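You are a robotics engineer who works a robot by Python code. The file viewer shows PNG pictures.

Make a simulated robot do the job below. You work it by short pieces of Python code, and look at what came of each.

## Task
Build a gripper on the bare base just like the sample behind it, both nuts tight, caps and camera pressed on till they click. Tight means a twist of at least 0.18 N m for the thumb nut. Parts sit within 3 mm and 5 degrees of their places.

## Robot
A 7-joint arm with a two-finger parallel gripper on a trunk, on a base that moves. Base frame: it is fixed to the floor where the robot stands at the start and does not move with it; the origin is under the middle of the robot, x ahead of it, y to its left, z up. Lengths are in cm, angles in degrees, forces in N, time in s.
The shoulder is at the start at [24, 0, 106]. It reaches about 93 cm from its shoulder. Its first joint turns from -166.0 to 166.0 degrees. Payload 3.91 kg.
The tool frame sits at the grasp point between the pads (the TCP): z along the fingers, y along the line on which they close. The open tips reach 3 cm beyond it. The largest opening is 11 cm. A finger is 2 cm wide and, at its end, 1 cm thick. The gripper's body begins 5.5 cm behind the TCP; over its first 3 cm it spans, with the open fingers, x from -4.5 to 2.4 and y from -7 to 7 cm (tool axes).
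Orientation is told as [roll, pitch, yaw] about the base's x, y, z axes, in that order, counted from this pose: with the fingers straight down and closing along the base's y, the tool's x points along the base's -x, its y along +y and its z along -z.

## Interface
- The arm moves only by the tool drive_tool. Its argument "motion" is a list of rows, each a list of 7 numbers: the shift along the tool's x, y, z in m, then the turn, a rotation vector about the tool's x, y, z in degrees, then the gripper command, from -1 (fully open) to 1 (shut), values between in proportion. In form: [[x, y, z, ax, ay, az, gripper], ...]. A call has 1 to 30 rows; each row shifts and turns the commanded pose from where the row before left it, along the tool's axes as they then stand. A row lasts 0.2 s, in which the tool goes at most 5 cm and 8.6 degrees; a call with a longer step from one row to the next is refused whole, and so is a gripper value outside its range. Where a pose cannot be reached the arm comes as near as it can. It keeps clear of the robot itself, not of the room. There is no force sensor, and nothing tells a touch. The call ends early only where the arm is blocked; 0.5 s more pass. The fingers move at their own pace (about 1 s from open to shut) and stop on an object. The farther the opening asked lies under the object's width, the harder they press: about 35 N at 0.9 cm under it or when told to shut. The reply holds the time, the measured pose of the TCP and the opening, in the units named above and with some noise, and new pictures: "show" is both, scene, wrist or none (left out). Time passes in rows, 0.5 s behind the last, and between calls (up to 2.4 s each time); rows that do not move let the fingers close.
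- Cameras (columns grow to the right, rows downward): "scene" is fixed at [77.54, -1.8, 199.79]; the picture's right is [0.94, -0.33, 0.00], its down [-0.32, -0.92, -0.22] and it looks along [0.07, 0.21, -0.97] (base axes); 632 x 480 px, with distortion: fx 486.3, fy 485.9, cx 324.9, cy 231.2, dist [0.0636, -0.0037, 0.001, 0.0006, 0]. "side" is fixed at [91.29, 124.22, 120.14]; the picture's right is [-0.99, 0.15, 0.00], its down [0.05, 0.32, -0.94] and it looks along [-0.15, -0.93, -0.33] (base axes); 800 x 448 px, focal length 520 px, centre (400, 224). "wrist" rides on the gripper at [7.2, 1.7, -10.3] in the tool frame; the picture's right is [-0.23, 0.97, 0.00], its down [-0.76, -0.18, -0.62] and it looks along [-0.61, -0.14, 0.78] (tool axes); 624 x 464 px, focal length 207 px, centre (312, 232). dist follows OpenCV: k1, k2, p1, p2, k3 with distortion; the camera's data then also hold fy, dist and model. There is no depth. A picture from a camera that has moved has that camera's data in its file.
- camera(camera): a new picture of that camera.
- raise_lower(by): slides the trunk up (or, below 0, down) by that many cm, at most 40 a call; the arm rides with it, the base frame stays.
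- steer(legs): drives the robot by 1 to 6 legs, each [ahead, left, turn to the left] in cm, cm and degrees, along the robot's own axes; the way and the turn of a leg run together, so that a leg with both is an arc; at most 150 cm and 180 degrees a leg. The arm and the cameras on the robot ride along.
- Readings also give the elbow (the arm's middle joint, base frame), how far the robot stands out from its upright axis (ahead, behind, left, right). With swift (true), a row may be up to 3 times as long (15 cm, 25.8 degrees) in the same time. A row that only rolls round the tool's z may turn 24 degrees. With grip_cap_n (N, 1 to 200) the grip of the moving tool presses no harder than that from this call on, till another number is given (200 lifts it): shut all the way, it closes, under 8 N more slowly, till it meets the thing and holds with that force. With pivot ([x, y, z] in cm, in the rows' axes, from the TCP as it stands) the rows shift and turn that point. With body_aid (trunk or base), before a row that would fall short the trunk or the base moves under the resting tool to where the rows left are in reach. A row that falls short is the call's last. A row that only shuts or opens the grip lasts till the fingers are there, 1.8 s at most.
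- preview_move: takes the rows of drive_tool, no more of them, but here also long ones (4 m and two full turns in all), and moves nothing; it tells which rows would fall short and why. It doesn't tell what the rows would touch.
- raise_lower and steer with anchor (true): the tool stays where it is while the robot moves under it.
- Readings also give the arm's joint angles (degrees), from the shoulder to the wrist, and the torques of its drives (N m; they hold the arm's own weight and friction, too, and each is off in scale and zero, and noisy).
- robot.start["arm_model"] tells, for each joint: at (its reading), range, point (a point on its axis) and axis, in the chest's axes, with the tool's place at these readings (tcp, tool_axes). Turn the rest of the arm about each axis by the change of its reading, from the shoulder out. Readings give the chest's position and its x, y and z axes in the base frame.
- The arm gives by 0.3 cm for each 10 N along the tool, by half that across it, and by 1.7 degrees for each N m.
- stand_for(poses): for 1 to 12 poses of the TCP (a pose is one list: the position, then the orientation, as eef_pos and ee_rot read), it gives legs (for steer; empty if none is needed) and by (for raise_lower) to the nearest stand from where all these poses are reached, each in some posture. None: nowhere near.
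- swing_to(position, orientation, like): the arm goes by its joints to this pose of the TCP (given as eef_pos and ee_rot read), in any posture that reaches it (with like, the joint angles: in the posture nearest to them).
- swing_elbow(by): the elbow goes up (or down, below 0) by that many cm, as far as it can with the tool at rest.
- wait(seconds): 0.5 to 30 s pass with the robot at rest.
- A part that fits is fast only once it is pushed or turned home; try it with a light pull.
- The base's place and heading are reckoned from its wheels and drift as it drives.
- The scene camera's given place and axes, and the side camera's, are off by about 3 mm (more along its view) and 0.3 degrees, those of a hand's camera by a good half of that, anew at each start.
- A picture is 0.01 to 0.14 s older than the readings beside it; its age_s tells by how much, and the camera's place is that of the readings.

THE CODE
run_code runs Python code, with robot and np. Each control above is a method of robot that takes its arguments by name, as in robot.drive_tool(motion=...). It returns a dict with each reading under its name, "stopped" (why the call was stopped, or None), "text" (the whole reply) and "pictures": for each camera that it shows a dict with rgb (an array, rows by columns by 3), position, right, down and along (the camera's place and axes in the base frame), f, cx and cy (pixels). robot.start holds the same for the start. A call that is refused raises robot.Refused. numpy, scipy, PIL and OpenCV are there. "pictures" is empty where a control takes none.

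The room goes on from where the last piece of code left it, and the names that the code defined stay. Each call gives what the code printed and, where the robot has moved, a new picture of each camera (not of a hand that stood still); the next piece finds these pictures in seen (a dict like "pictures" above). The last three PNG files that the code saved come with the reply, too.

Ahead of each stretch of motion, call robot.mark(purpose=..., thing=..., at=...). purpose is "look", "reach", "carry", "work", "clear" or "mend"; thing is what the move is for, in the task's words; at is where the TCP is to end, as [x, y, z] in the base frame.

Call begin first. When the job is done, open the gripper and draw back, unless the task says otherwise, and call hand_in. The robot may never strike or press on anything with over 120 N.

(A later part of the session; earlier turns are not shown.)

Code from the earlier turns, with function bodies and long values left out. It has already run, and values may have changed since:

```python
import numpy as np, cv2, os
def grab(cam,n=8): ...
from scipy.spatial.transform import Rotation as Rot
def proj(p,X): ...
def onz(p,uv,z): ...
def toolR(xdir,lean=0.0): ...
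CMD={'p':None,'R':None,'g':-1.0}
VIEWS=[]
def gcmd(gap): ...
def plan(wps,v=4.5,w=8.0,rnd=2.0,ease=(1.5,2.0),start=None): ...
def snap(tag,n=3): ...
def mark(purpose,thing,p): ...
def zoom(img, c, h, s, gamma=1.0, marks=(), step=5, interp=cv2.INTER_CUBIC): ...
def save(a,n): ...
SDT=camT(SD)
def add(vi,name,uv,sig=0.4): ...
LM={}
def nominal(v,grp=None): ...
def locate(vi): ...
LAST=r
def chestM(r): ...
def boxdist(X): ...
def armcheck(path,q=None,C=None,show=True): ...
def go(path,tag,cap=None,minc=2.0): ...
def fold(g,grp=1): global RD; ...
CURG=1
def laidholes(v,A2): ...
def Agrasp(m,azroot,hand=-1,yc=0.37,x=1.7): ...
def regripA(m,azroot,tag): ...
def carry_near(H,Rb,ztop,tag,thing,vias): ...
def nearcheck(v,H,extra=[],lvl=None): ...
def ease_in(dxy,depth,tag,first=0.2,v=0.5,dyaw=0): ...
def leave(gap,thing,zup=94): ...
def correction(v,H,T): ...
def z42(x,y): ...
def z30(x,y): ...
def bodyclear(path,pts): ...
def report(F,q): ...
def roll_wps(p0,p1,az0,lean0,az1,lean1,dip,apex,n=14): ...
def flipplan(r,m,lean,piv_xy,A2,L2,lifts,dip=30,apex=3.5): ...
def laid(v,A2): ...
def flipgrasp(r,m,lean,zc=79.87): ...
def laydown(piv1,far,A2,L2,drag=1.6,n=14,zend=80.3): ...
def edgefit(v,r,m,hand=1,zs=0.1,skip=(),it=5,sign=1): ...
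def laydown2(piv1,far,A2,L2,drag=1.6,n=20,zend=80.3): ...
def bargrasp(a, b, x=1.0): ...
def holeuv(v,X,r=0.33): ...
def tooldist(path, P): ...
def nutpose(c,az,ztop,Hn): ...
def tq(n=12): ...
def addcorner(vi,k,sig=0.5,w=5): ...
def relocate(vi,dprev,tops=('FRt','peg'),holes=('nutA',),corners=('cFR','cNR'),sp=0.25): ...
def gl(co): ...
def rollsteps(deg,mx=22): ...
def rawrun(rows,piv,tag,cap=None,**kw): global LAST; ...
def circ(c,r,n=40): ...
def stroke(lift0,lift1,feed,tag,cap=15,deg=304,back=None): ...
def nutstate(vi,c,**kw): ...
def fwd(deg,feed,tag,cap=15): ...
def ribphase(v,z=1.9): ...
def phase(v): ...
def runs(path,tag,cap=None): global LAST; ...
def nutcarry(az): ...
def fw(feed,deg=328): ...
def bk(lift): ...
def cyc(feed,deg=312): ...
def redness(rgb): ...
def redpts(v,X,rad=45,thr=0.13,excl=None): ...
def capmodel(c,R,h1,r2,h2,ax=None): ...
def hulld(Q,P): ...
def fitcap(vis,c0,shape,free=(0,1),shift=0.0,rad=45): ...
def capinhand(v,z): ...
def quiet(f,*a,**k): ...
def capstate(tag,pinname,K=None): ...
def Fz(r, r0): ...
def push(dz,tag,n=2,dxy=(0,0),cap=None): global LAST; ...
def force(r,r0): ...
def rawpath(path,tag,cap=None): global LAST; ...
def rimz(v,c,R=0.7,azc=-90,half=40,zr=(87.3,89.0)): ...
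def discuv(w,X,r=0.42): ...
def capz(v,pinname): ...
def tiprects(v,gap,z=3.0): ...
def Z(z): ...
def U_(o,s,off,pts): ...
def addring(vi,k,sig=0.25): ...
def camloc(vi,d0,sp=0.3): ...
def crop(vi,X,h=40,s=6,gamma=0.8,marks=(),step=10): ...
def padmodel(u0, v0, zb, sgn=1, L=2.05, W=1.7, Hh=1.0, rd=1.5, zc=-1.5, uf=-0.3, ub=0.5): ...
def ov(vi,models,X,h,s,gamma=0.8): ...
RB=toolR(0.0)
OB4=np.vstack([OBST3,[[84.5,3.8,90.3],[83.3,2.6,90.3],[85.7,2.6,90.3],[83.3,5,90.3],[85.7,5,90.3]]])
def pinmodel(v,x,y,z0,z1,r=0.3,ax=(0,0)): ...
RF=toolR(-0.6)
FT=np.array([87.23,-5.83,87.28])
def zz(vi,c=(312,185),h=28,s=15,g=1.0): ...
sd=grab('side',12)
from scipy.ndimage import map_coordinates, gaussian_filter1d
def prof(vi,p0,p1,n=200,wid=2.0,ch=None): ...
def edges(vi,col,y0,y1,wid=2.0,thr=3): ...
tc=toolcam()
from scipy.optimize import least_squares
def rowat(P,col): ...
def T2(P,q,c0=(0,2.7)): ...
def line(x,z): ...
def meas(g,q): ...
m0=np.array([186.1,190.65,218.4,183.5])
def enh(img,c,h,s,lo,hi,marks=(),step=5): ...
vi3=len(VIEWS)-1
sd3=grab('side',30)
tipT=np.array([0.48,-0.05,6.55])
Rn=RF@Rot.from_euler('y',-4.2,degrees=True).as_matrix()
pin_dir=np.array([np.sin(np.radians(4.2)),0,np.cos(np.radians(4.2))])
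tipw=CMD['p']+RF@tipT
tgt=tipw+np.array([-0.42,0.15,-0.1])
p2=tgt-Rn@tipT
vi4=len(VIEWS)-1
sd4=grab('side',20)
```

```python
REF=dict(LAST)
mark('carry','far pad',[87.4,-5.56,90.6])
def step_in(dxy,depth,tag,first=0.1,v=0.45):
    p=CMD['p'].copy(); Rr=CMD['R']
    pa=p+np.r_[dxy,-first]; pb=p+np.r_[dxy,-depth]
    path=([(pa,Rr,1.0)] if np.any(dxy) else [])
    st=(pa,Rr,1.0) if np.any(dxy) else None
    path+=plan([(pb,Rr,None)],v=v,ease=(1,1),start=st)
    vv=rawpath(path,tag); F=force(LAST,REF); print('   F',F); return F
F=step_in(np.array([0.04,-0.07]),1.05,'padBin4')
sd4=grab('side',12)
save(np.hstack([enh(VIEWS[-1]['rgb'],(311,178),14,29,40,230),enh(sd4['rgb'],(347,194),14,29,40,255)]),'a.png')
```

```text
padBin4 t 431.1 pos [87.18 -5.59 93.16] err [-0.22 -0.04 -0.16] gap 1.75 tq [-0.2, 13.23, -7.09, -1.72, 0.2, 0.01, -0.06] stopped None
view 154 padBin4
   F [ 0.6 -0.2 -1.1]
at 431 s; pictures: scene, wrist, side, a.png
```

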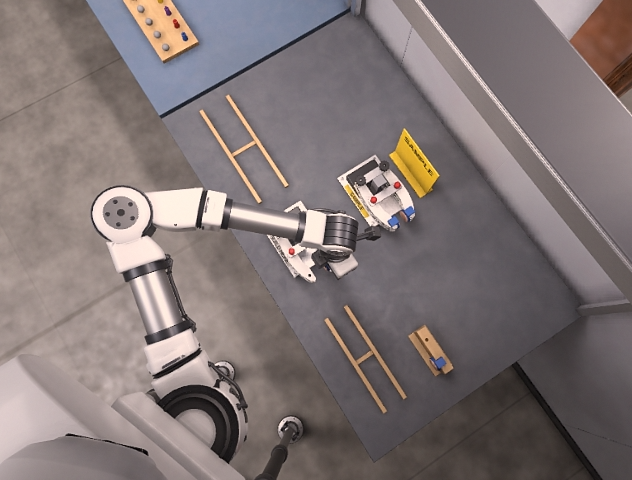

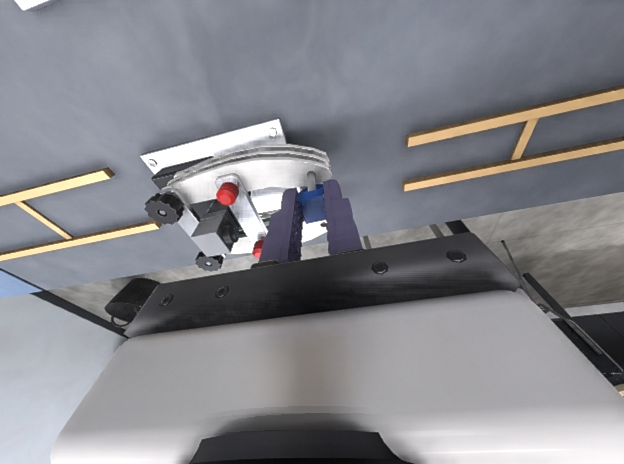

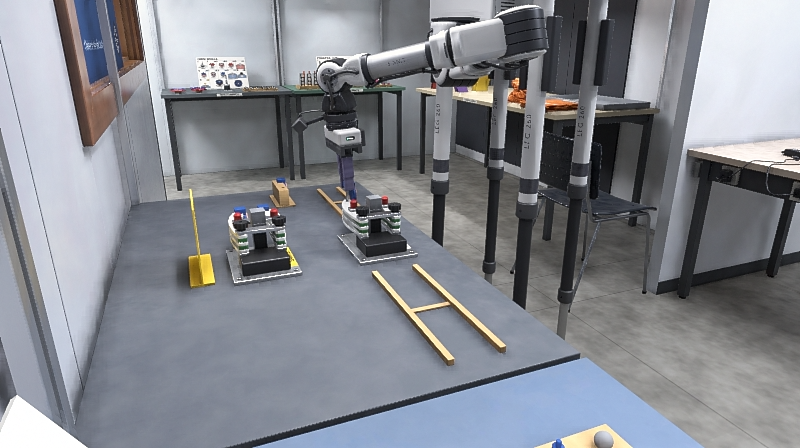

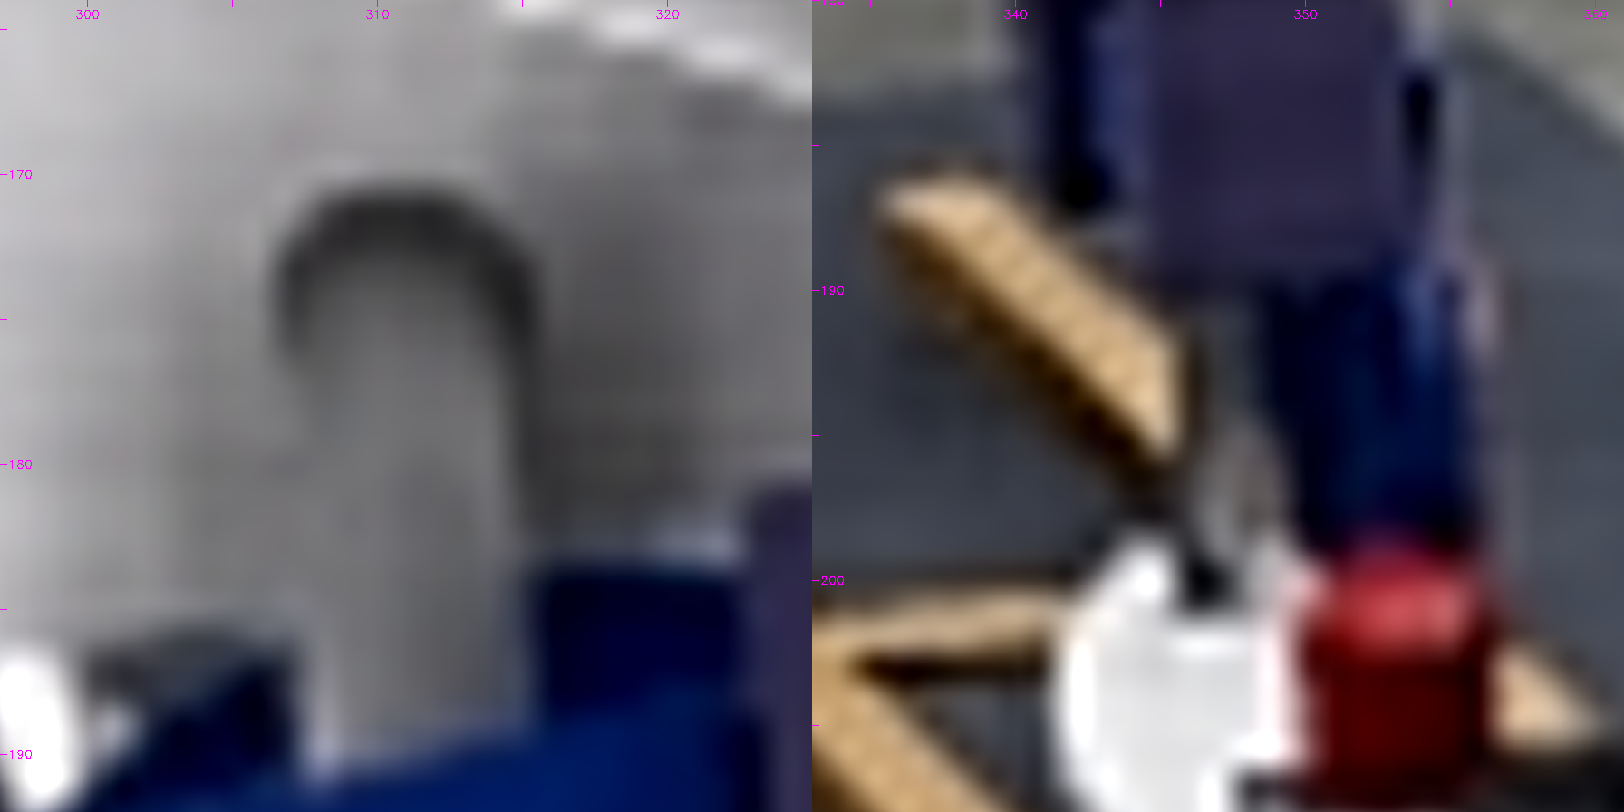

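```python
F=step_in(np.array([0.03,0.0]),1.25,'padBin5',v=0.5)
if abs(F[2])<6 and np.hypot(F[0],F[1])<8:
    F=step_in(np.array([0.0,0.0]),1.4,'padBin6',v=0.5)
sd4=grab('side',12)
save(np.hstack([enh(VIEWS[-1]['rgb'],(311,192),28,14.5,20,230),enh(sd4['rgb'],(347,200),14,29,40,255)]),'a.png'); print(CMD['p'])
```

```text
padBin5 t 432.4 pos [87.36 -5.73 92.01] err [-0.07 -0.17 -0.06] gap 1.75 tq [-0.09, 13.54, -7.4, -1.64, 0.09, -0.04, -0.05] stopped None
view 155 padBin5
   F [ 0.4  -0.43  0.2 ]
padBin6 t 433.5 pos [87.22 -5.74 90.71] err [-0.21 -0.19  0.04] gap 1.75 tq [-0.1, 13.52, -7.24, -1.18, 0.15, -0.05, -0.05] stopped None
view 156 padBin6
   F [-0.4  -0.79  0.34]
[87.43 -5.56 90.67]
at 433 s; pictures: scene, wrist, side, a.png
```

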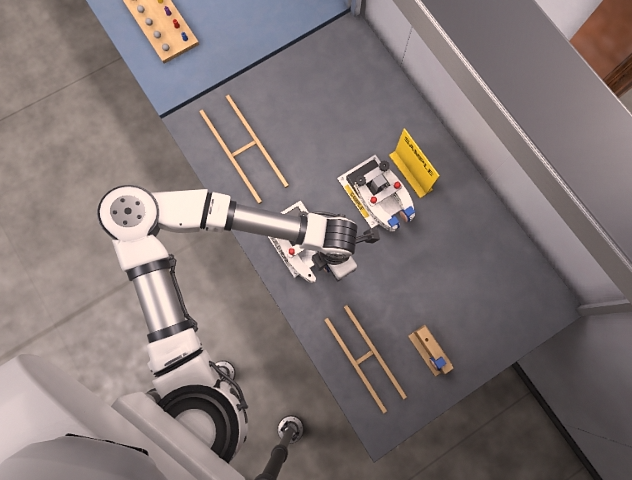

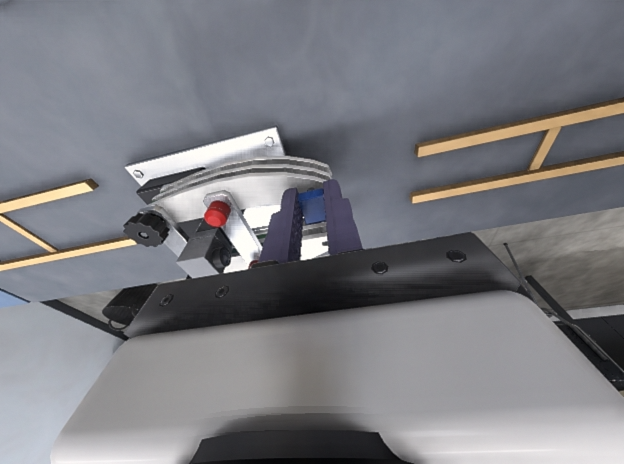

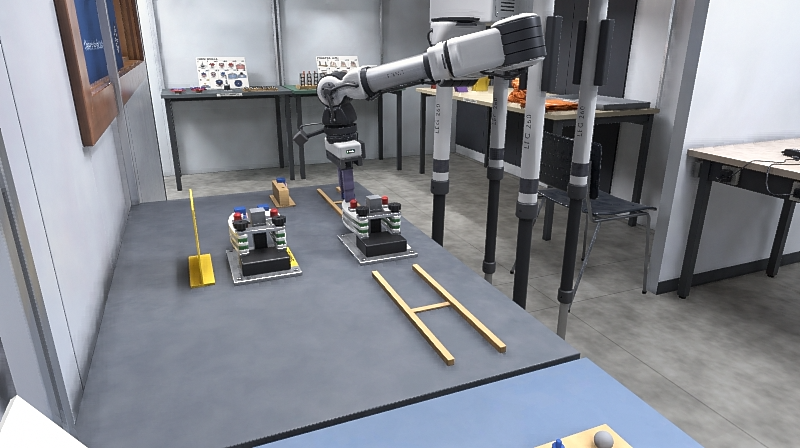

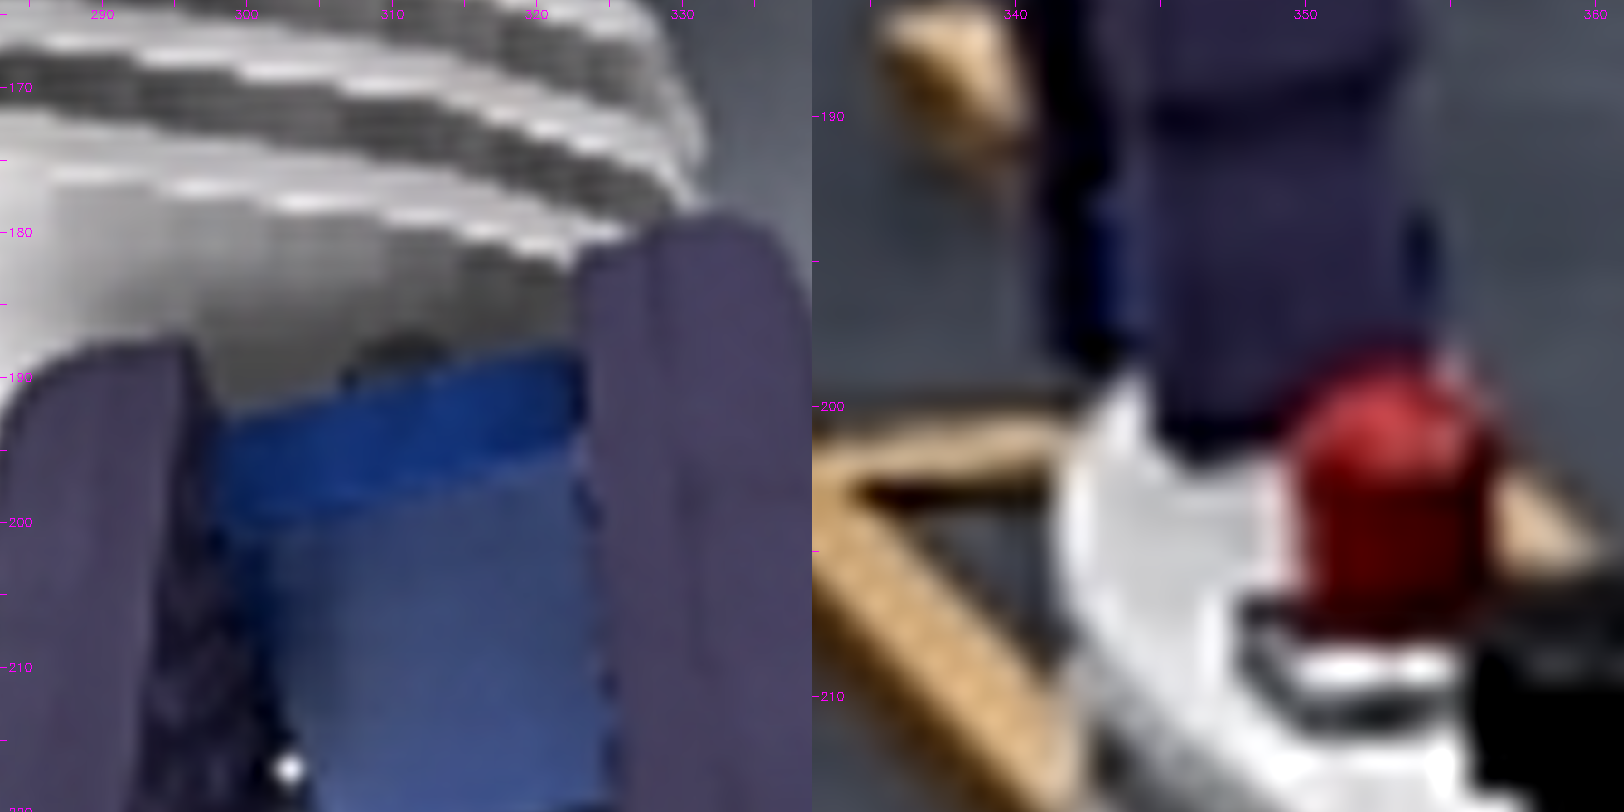

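```python
c=CMD['p'].copy(); R=CMD['R'].copy()
v=rawpath([(Z(90.47),R,1.0)],'padBlow'); print('F',force(LAST,REF))
mark('clear','far pad',Z(93))
v=rawpath([(Z(90.47),R,gcmd(3.4))],'padBopen')
v=nominal(snap('padBopen2',8),CURG)
sd4=grab('side',12)
save(np.hstack([enh(VIEWS[-1]['rgb'],(311,198),35,11.6,20,230),enh(sd4['rgb'],(347,200),14,29,40,255)]),'a.png')
print(edges(len(VIEWS)-1,311,182,228,thr=12),edges(len(VIEWS)-1,319,179,198,1.0,thr=12))
```

```text
padBlow t 433.9 pos [87.3  -5.78 90.46] err [-0.13 -0.22 -0.01] gap 1.75 tq [0.09, 13.42, -7.04, -1.63, 0.14, -0.03, 0.0] stopped None
view 157 padBlow
F [ 0.56 -0.53 -0.91]
padBopen t 434.6 pos [87.37 -5.86 90.53] err [-0.06 -0.31  0.06] gap 3.37 tq [-1.19, 14.34, -6.27, -1.86, 0.47, 0.4, -0.03] stopped None
view 158 padBopen
view 159 padBopen2
[(np.float64(182.4), np.float64(39.4)), (np.float64(186.21), np.float64(44.9)), (np.float64(187.91), np.float64(12.4)), (np.float64(192.52), np.float64(19.0)), (np.float64(218.98), np.float64(30.8)), (np.float64(220.78), np.float64(94.9)), (np.float64(225.19), np.float64(86.9)), (np.float64(227.6), np.float64(13.1))] [(np.float64(179.6), np.float64(99.3)), (np.float64(182.12), np.float64(21.5)), (np.float64(184.03), np.float64(100.8)), (np.float64(190.66), np.float64(24.3))]
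at 435 s; pictures: scene, wrist, side, a.png
```

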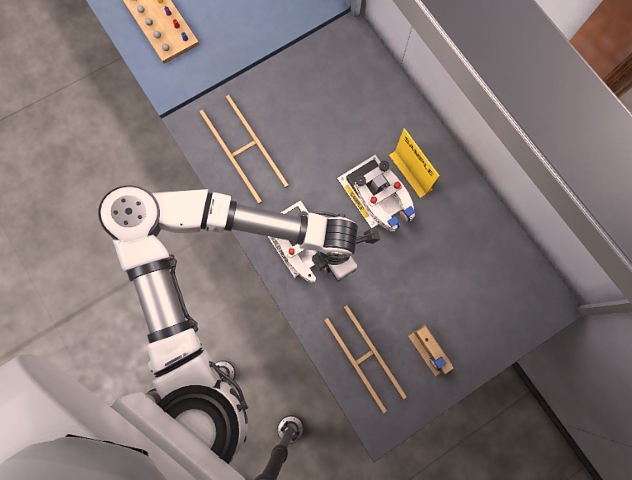

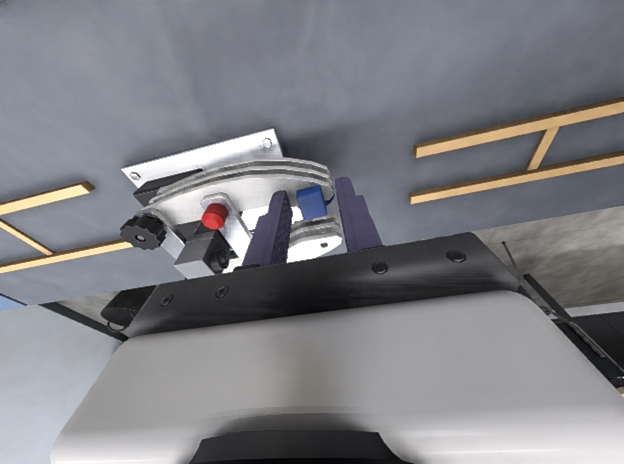

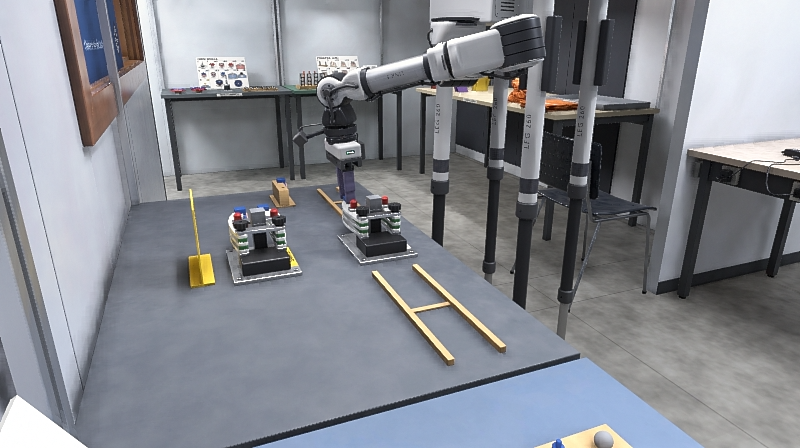

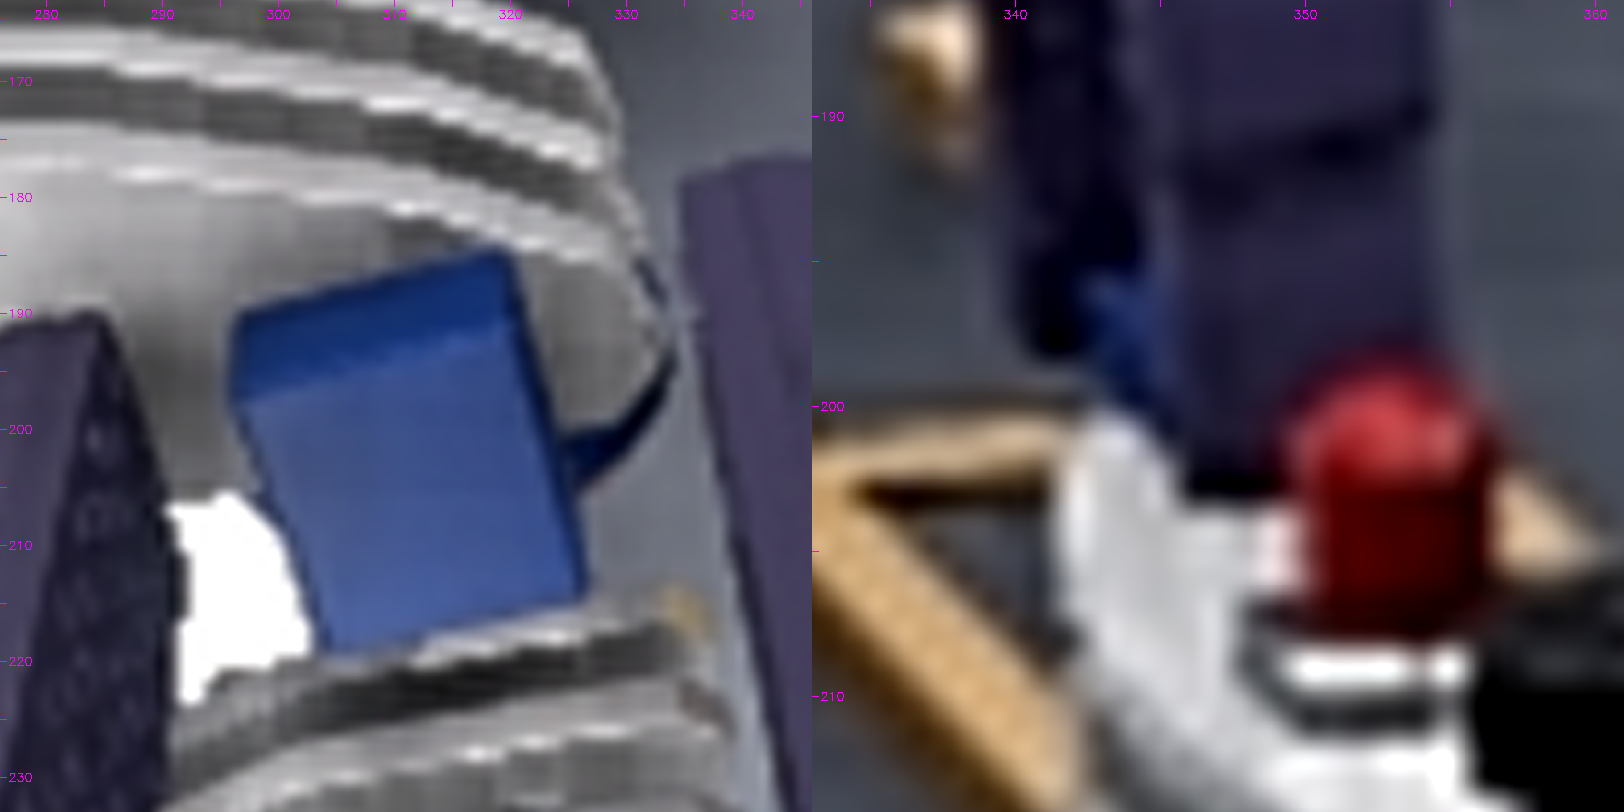

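```python
def edgefit(vi,p0,p1,half=2.0,n=14,pol=None,trim=0.15):
    im=VIEWS[vi]['rgb'].astype(float); p0=np.array(p0,float);p1=np.array(p1,float)
    d=(p1-p0)/np.linalg.norm(p1-p0); nn=np.array([-d[1],d[0]]); s=np.linspace(-half,half,41); pts=[]
    for t in np.linspace(trim,1-trim,n):
        P=p0+(p1-p0)*t+s[:,None]*nn
        pp=np.stack([map_coordinates(im[...,k],[P[:,1],P[:,0]],order=3) for k in range(3)],1)
        g=np.linalg.norm(np.gradient(gaussian_filter1d(pp,2,axis=0),axis=0),axis=1)**3
        pts.append(p0+(p1-p0)*t+nn*(g@s/g.sum()))
    return np.array(pts)
def ang(vi,pts,z):
    X=onz(VIEWS[vi],pts,z) if False else np.array([onz(VIEWS[vi],p,z)[0] for p in pts])
    m=X.mean(0); w=np.linalg.svd(X[:,:2]-m[:2])[2][0]; a=np.degrees(np.arctan2(w[1],w[0])); return m,(a+45)%90-45
vi=159; v=VIEWS[vi]
pts={k:proj(v,LM[k])[0] for k in ['FRt','capF','cFR','cFF','NTip']}
ims=[crop(v,LM[k],14,11,1.0,[pts[k][None]],5) for k in pts]
save(np.hstack(ims),'a.png')
for nm,(a,b,z) in dict(backbot=((296.6,190.2),(319.3,184.4),87.3),backtop=((297,197.5),(320.3,190.5),88.28),front=((303.8,220),(326.8,214),88.28),left=((297,198),(303.8,220),88.28),right=((320.3,190.5),(326.8,214),88.28)).items():
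    print(nm,ang(vi,edgefit(vi,a,b),z))
```

```text
backbot (array([87.9, -5.4, 87.3]), np.float64(0.5898484169886729))
backtop (array([87.94, -5.46, 88.28]), np.float64(5.736769611065))
front (array([85.79, -5.44, 88.28]), np.float64(5.432087465710154))
left (array([86.84, -4.53, 88.28]), np.float64(-0.4238157764445134))
right (array([87.  , -6.31, 88.28]), np.float64(1.1380994647268494))
at 435 s; pictures: a.png
```

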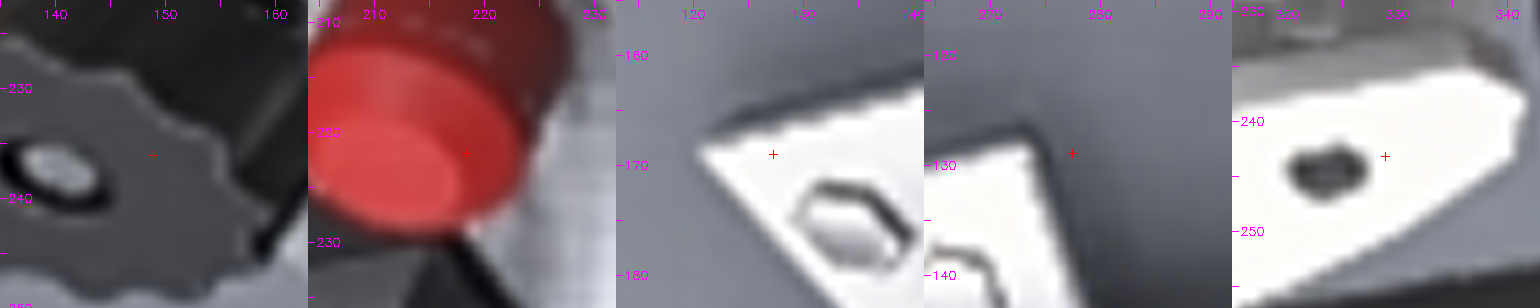

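```python
LM['NTipT']=np.array([81.56,-5.77,87.28])
add(vi,'FRt',(140.3,237.2),0.3); add(vi,'capF',(210.8,223.6),0.6); add(vi,'cFR',(120.2,168.7),0.5); add(vi,'cFF',(273.8,127.7),0.5); add(vi,'NTip',(323.5,244.5),0.4)
VIEWS[vi]['sp']=0.3; locate(vi); v=VIEWS[vi]
def boxm(pin,yaw,zb,L0=-1.6,L1=0.45,W=1.8,Hh=1.0):
    Rz=Rot.from_euler('z',yaw,degrees=True).as_matrix()
    f=lambda z:np.array([[L0,-W/2,z],[L1,-W/2,z],[L1,W/2,z],[L0,W/2,z],[L0,-W/2,z]])@Rz.T+[pin[0],pin[1],zb]
    return [f(0),f(Hh)]
im=v['rgb'].astype(float); bl=np.clip((im[...,2]-im[...,0])*3,0,255).astype(np.uint8); bl=np.stack([bl]*3,-1)
ms=[proj(v,m) for m in boxm((87.27,-5.8),-0.6,87.28)]
save(np.hstack([zoom(v['rgb'],(312,202),(22,22),19,0.7,ms,10),zoom(bl,(312,202),(22,22),19,1.0,ms,10)]),'a.png')
```

```text
locate 159 [-0.17 -0.38 -0.24 -0.    0.09  0.27] res {'FRt': [-0.1, -0.0], 'capF': [-0.0, -0.6], 'cFR': [0.2, -0.2], 'cFF': [-1.2, 0.9], 'NTip': [0.9, 0.0]}
at 435 s; pictures: a.png
```

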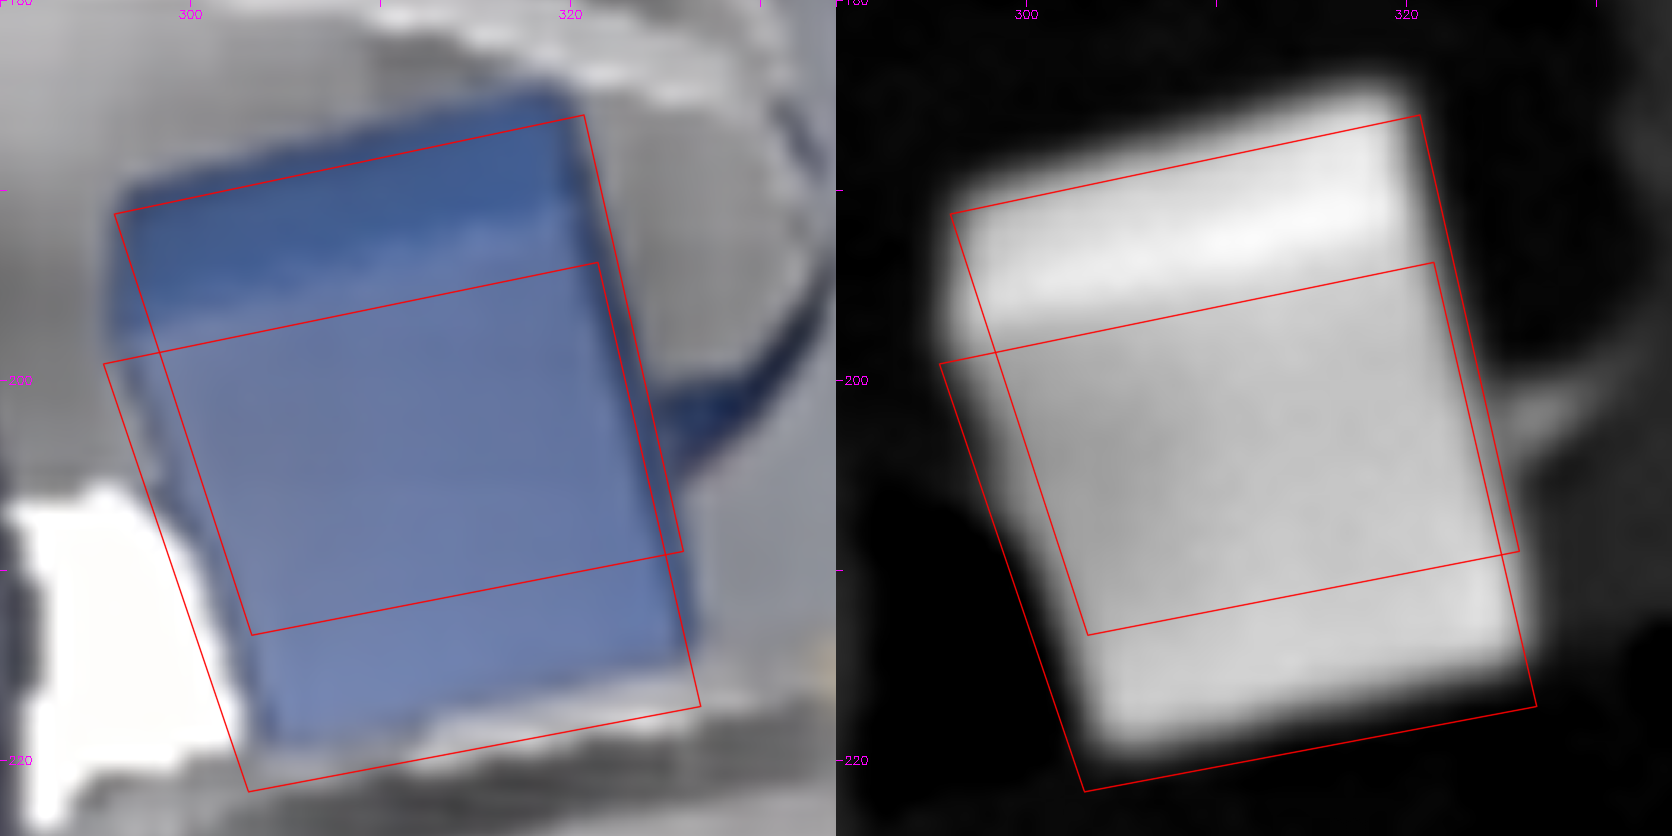

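```python
pgA=np.array([95.93,-38.15,87.62])
c=CMD['p'].copy(); R=CMD['R'].copy()
path=plan([(Z(93.6),R,None),(pgA+[0,0,4.5],RB,None),(pgA+[0,0,1.6],RB,None)],v=3.8,rnd=1.5,ease=(1.5,1.0))
path+=plan([(pgA,RB,None)],v=1.0,ease=(1,1.5),start=path[-1])
print(np.round([p[0] for p in path],1),tooldist(path,OB4))
mark('reach','near pad',pgA)
go(path+[(pgA,RB,1.0)],'padAgrip',cap=30)
v=nominal(snap('padAgrip',5),CURG); viA=len(VIEWS)-1
print(edges(viA,311,182,228,thr=12),edges(viA,319,179,198,1.0,thr=12))
save(np.hstack([zz(144,(312,196),32,13,0.7),zz(viA,(312,196),32,13,0.7)]),'a.png')
```

```text
[[ 87.4  -5.6  91.7]
 [ 88.   -7.7  93.5]
 [ 88.9 -11.2  93.3]
 [ 89.8 -14.6  93.2]
 [ 90.7 -18.   93. ]
 [ 91.6 -21.5  92.9]
 [ 92.5 -24.9  92.7]
 [ 93.4 -28.4  92.6]
 [ 94.3 -31.8  92.4]
 [ 95.2 -35.3  92.3]
 [ 95.9 -38.1  91. ]
 [ 95.9 -38.2  89.2]
 [ 95.9 -38.2  88.8]
 [ 95.9 -38.2  87.9]
 [ 95.9 -38.2  87.6]] [ 2.1  4.4  7.  10.1 13.4 16.2 18.2 20.6 23.3 26.2 28.4 28.  27.9 27.7 27.6]
arm: clear upper/fore/wrist [18.41 14.6   8.12] elbow z 116.9..121.5 end 116.9 
     limit margins [99. 23. 44. 19. 73. 35. 93.] end q [-11.  94. 103. 111.  91.  76. -79.]
padAgrip rows 16 t 438.8 pos [ 95.91 -38.24  87.68] err [-0.02 -0.09  0.06] [-0.3  0.2  0.2] gap 1.7 
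   q [-11.4, 94.0, 102.9, 110.6, 90.5, 76.3, -79.3] tq [-0.68, 15.94, -9.02, -1.25, 0.13, -0.06, -0.07] elbow [ 85.88  -4.7  116.67] chestz 114.93
view 160 padAgrip
[(np.float64(182.7), np.float64(16.1)), (np.float64(184.31), np.float64(13.1)), (np.float64(186.81), np.float64(17.3)), (np.float64(194.03), np.float64(12.0)), (np.float64(219.28), np.float64(23.9))] [(np.float64(180.91), np.float64(17.2)), (np.float64(185.23), np.float64(15.6)), (np.float64(191.67), np.float64(31.6))]
at 439 s; pictures: scene, wrist, side, a.png
```

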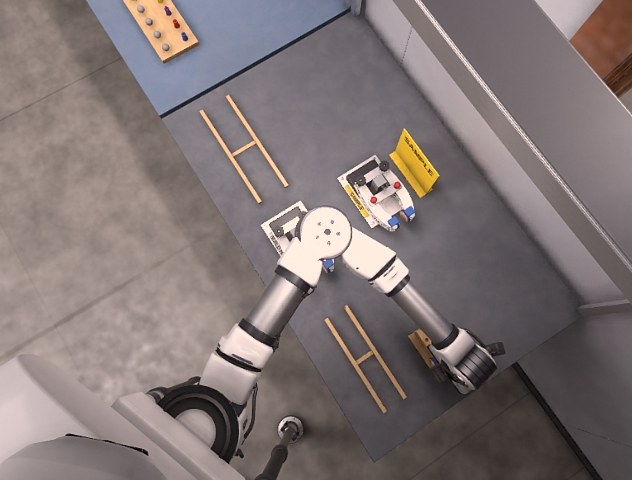

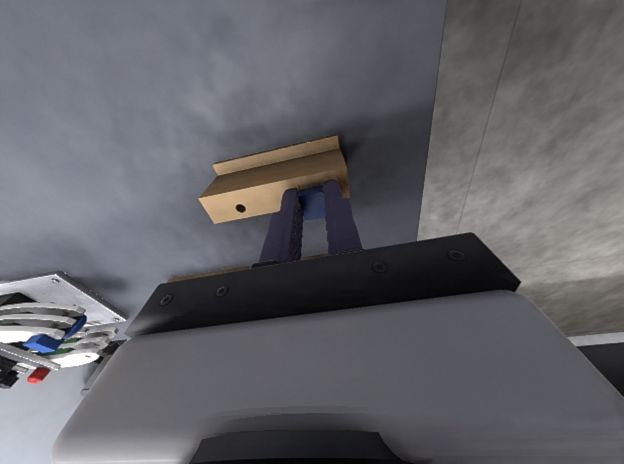

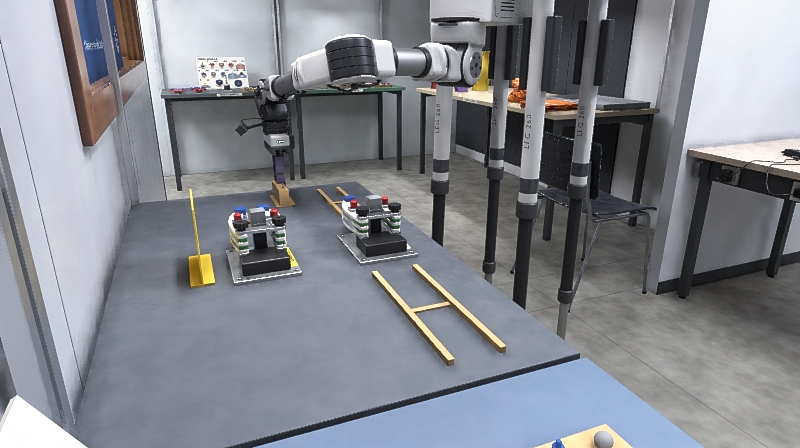

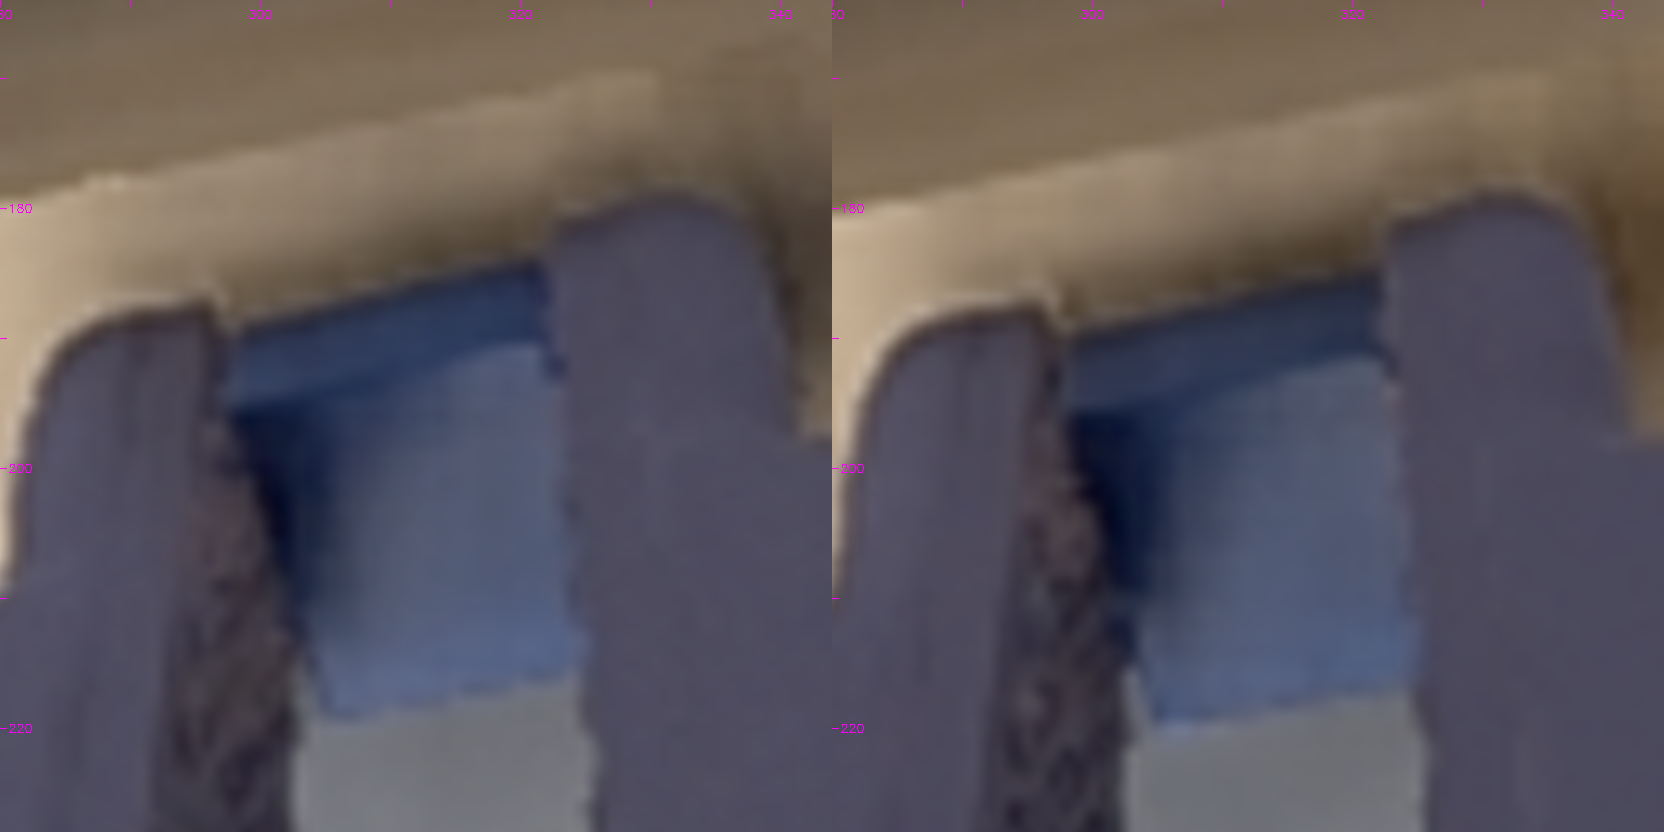

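```python
RN=toolR(-180.6)@Rot.from_euler('y',-1.8,degrees=True).as_matrix()
tipA=np.array([0.23,-0.05,6.99])
hN=np.array([81.84,-5.61,87.28+0.6])-RN@tipA; print(hN)
Rm=toolR(-90.0)
mid=(pgA+[0,0,7.3]+hN+[0,0,1.8])/2
path=plan([(pgA+[0,0,3.6],RB,None)],v=1.5,ease=(1.5,0.5))
path+=plan([(pgA+[0,0,7.3],RB,None),(mid,Rm,None),(hN+[0,0,1.8],RN,None),(hN,RN,None)],v=3.4,w=14,rnd=1.2,start=path[-1],ease=(1,2))
print(len(path)); print(np.round([np.r_[p[0],np.degrees(np.arctan2(p[1][1,0],p[1][0,0]))] for p in path],1),tooldist(path,OB4)); print(armcheck(path))
```

```text
[81.85 -5.56 94.87]
20
[[  95.9  -38.2   88.     0. ]
 [  95.9  -38.2   89.1    0. ]
 [  95.9  -38.2   90.1    0. ]
 [  95.9  -38.2   91.2    0. ]
 [  95.9  -38.2   92.9    0. ]
 [  95.4  -36.8   95.    -7.2]
 [  94.3  -34.3   95.1  -21. ]
 [  93.2  -31.9   95.3  -34.7]
 [  92.1  -29.4   95.4  -48.5]
 [  91.1  -26.9   95.5  -62.3]
 [  90.   -24.4   95.7  -76. ]
 [  88.9  -21.9   95.8  -89.8]
 [  87.8  -19.4   95.9 -103.5]
 [  86.8  -16.9   96.1 -117.3]
 [  85.7  -14.5   96.2 -131. ]
 [  84.6  -12.    96.3 -144.8]
 [  83.6   -9.5   96.5 -158.5]
 [  82.5   -7.1   96.6 -172.3]
 [  81.9   -5.6   95.7  179.4]
 [  81.9   -5.6   94.9  179.4]] [27.7 28.  28.2 28.5 29.  28.8 26.9 24.5 22.5 21.  19.9 19.2 17.4 15.1 13.1 11.5  9.9  7.7  5.8  5.4]
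arm: clear upper/fore/wrist [18.4  16.03  9.53] elbow z 116.8..120.5 end 116.8 
     limit margins [86. 25. 44.  7. 74. 28. 34.] end q [-78.  93.  90. 140.  89.  86. 138.]
(np.float64(9.529999932500019), np.float64(7.357343061139403), array([-77.69,  93.06,  90.27, 139.64,  89.43,  86.15, 138.34]))
at 439 s; pictures: none, as the robot has not moved
```

```python
ext=plan([(hN+[0,0,-4.4],RN,None)],v=1.0,start=path[-1])
c_,m_,q_=armcheck(path+ext); assert m_>3
mark('carry','near pad',hN+[0,0,-4.2])
runs(path,'padAover')
v=nominal(snap('padAover',10),CURG); viN=len(VIEWS)-1
sd5=grab('side',20)
print(edges(viN,311,182,228,thr=12),edges(viN,319,179,198,1.0,thr=12))
NT=np.array([81.56,-5.77,87.28]); print(proj(SDT,NT)+[0.33,0.88],proj(SDT,NT+[0,0,3])+[0.33,0.88])
save(np.hstack([enh(VIEWS[viN]['rgb'],(311,174),14,29,60,255),enh(sd5['rgb'],(370,190),14,29,20,255)]),'a.png')
```

```text
arm: clear upper/fore/wrist [18.4  13.46  6.97] elbow z 114.6..120.5 end 114.6 
     limit margins [86. 25. 44.  7. 67. 28. 34.] end q [-77.  90.  98. 139.  97.  83. 138.]
arm: clear upper/fore/wrist [18.4  16.03  9.53] elbow z 116.8..120.5 end 116.8 
     limit margins [86. 25. 44.  7. 74. 28. 34.] end q [-78.  93.  90. 140.  89.  86. 138.]
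padAover rows 20 t 443.2 pos [81.66 -5.78 94.8 ] err [-0.19 -0.22 -0.07] [-0.4  -0.2   0.29] gap 1.7 
   q [-78.2, 92.2, 90.9, 140.1, 90.2, 86.0, 137.9] tq [0.09, 12.89, -6.63, -0.89, 0.12, 0.03, -0.09] elbow [ 51.91  15.75 116.68]
view 161 padAover
[(np.float64(186.91), np.float64(74.0)), (np.float64(192.42), np.float64(12.5)), (np.float64(213.27), np.float64(21.7)), (np.float64(219.08), np.float64(129.8)), (np.float64(221.49), np.float64(84.2))] [(np.float64(183.83), np.float64(16.1)), (np.float64(190.76), np.float64(18.3))]
[[371.11 198.21]] [[370.9  185.12]]
at 443 s; pictures: scene, wrist, side, a.png
```

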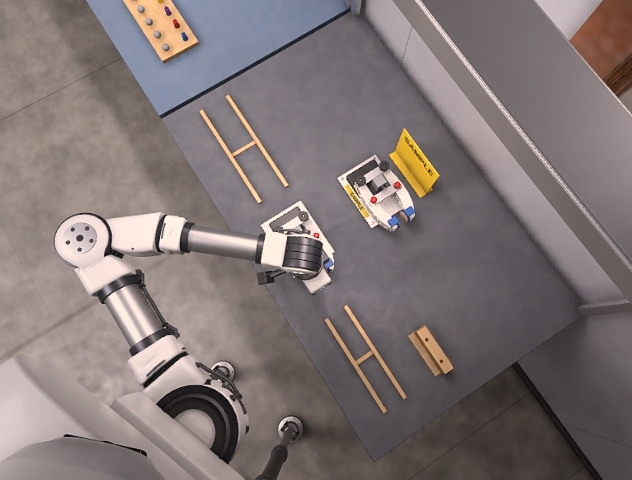

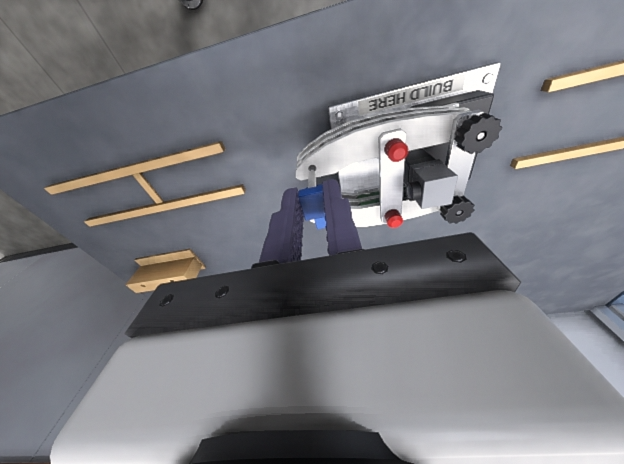

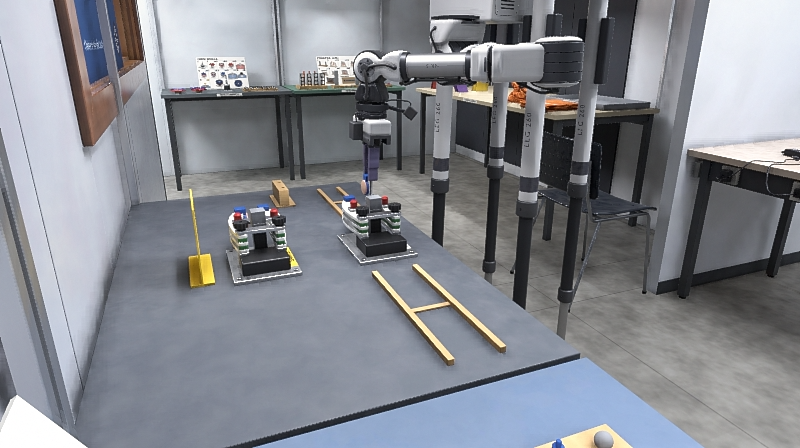

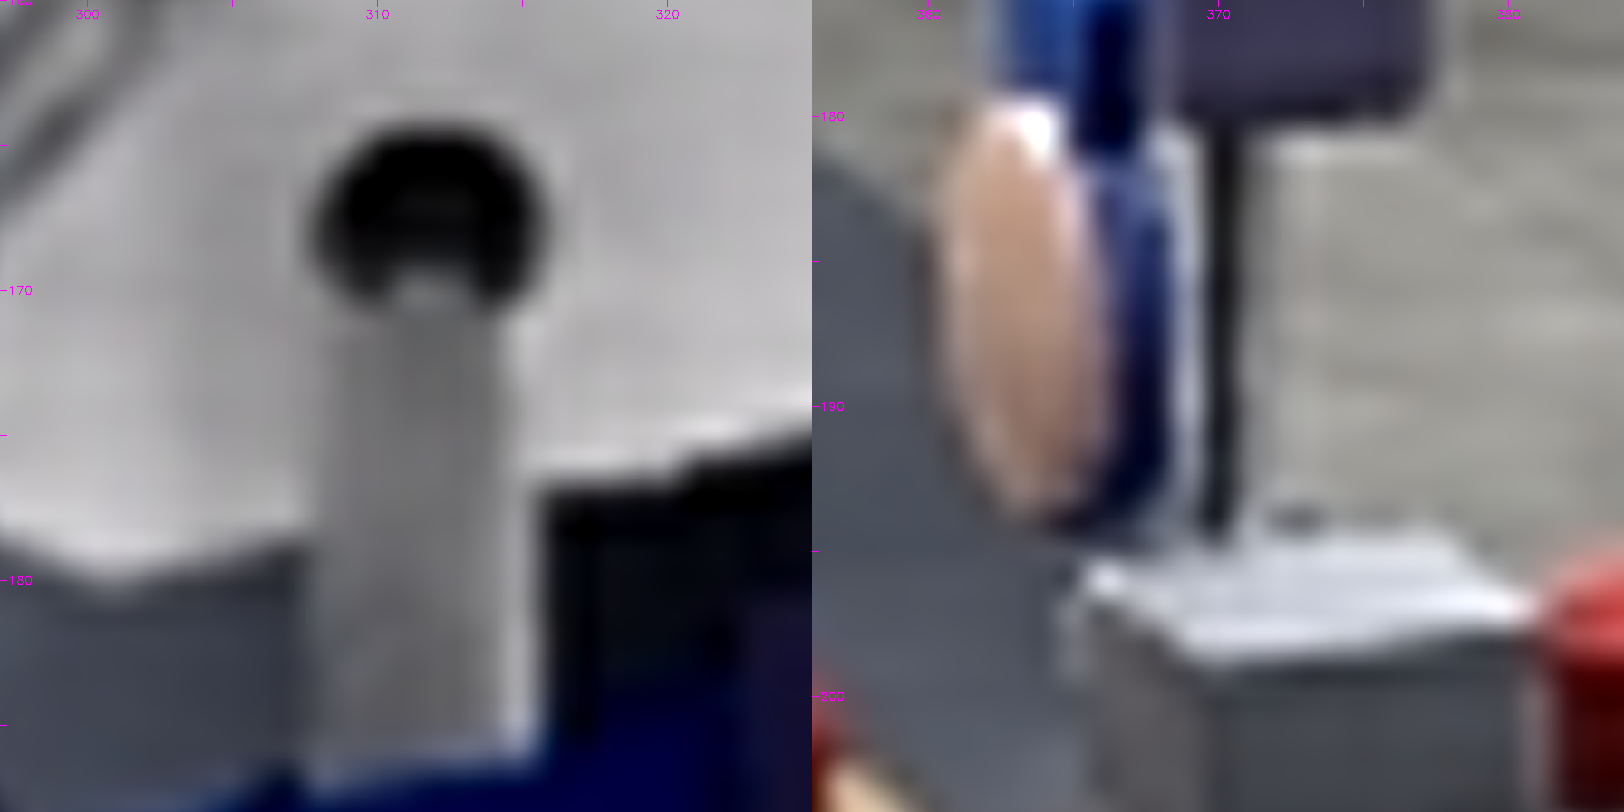

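```python
im=(sd5['fl'] if 'fl' in sd5 else sd5['rgb']).astype(float).mean(2)
rows=np.arange(182,194); cs=[]
for y in rows:
    xs=np.linspace(368.6,372.2,73); p=map_coordinates(im,[y+0*xs,xs],order=3)
    w=np.clip(110-p,0,None); cs.append(w@xs/w.sum())
print(np.round(cs,2), 'slope deg',np.degrees(np.polyfit(rows,cs,1)[0]), 'vertical deg',np.degrees(0.21/13.09))
print(np.round(im[183:194:2,367:376]).astype(int))
v=VIEWS[viN]
X=onz(v,(311.85,167.8),87.28)[0]; tp=onz(v,(311.7,170.2),87.88)[0]; print('hole',X,'tip',tp,'diff',X-tp)
```

```text
[370.3  370.27 370.24 370.23 370.2  370.15 370.11 370.13 370.19 370.13 370.11 370.01] slope deg -1.1556881736454487 vertical deg 0.9191836285521228
[[114 138 176  49  98 145 174 168 164]
 [ 87  88 178  51 109 146 159 157 160]
 [ 66  71 157  50 120 152 172 167 163]
 [ 49  62 175  57 138 157 169 159 157]
 [ 43  52 151  48 125 160 176 171 168]
 [ 39  87 123  52 132 172 171 168 162]]
hole [81.79 -5.52 87.28] tip [81.74 -5.52 87.88] diff [ 0.04  0.01 -0.6 ]
at 443 s; pictures: none, as the robot has not moved
```

```python
REF=dict(LAST)
RN2=toolR(-180.6)@Rot.from_euler('y',-0.5,degrees=True).as_matrix()
tw=CMD['p']+CMD['R']@tipA
pa=tw+[0,0.0,-0.15]-RN2@tipA; pb=pa+[0,0,-1.0]
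rawpath([(pa,RN2,1.0)]+plan([(pb,RN2,None)],v=0.4,ease=(1,1),start=(pa,RN2,1.0)),'padAin')
F=force(LAST,REF); print('F',F)
sd6=grab('side',8)
save(np.hstack([enh(VIEWS[-1]['rgb'],(311,178),14,29,40,255),enh(sd6['rgb'],(370,190),14,29,20,255)]),'a.png')
```

```text
padAin t 444.5 pos [81.95 -5.79 93.55] err [-0.06 -0.23 -0.17] gap 1.7 tq [-0.17, 11.92, -6.62, -0.71, -0.03, -0.18, -0.05] stopped None
view 162 padAin
F [ 0.24 -0.84 -1.  ]
at 445 s; pictures: scene, wrist, side, a.png
```

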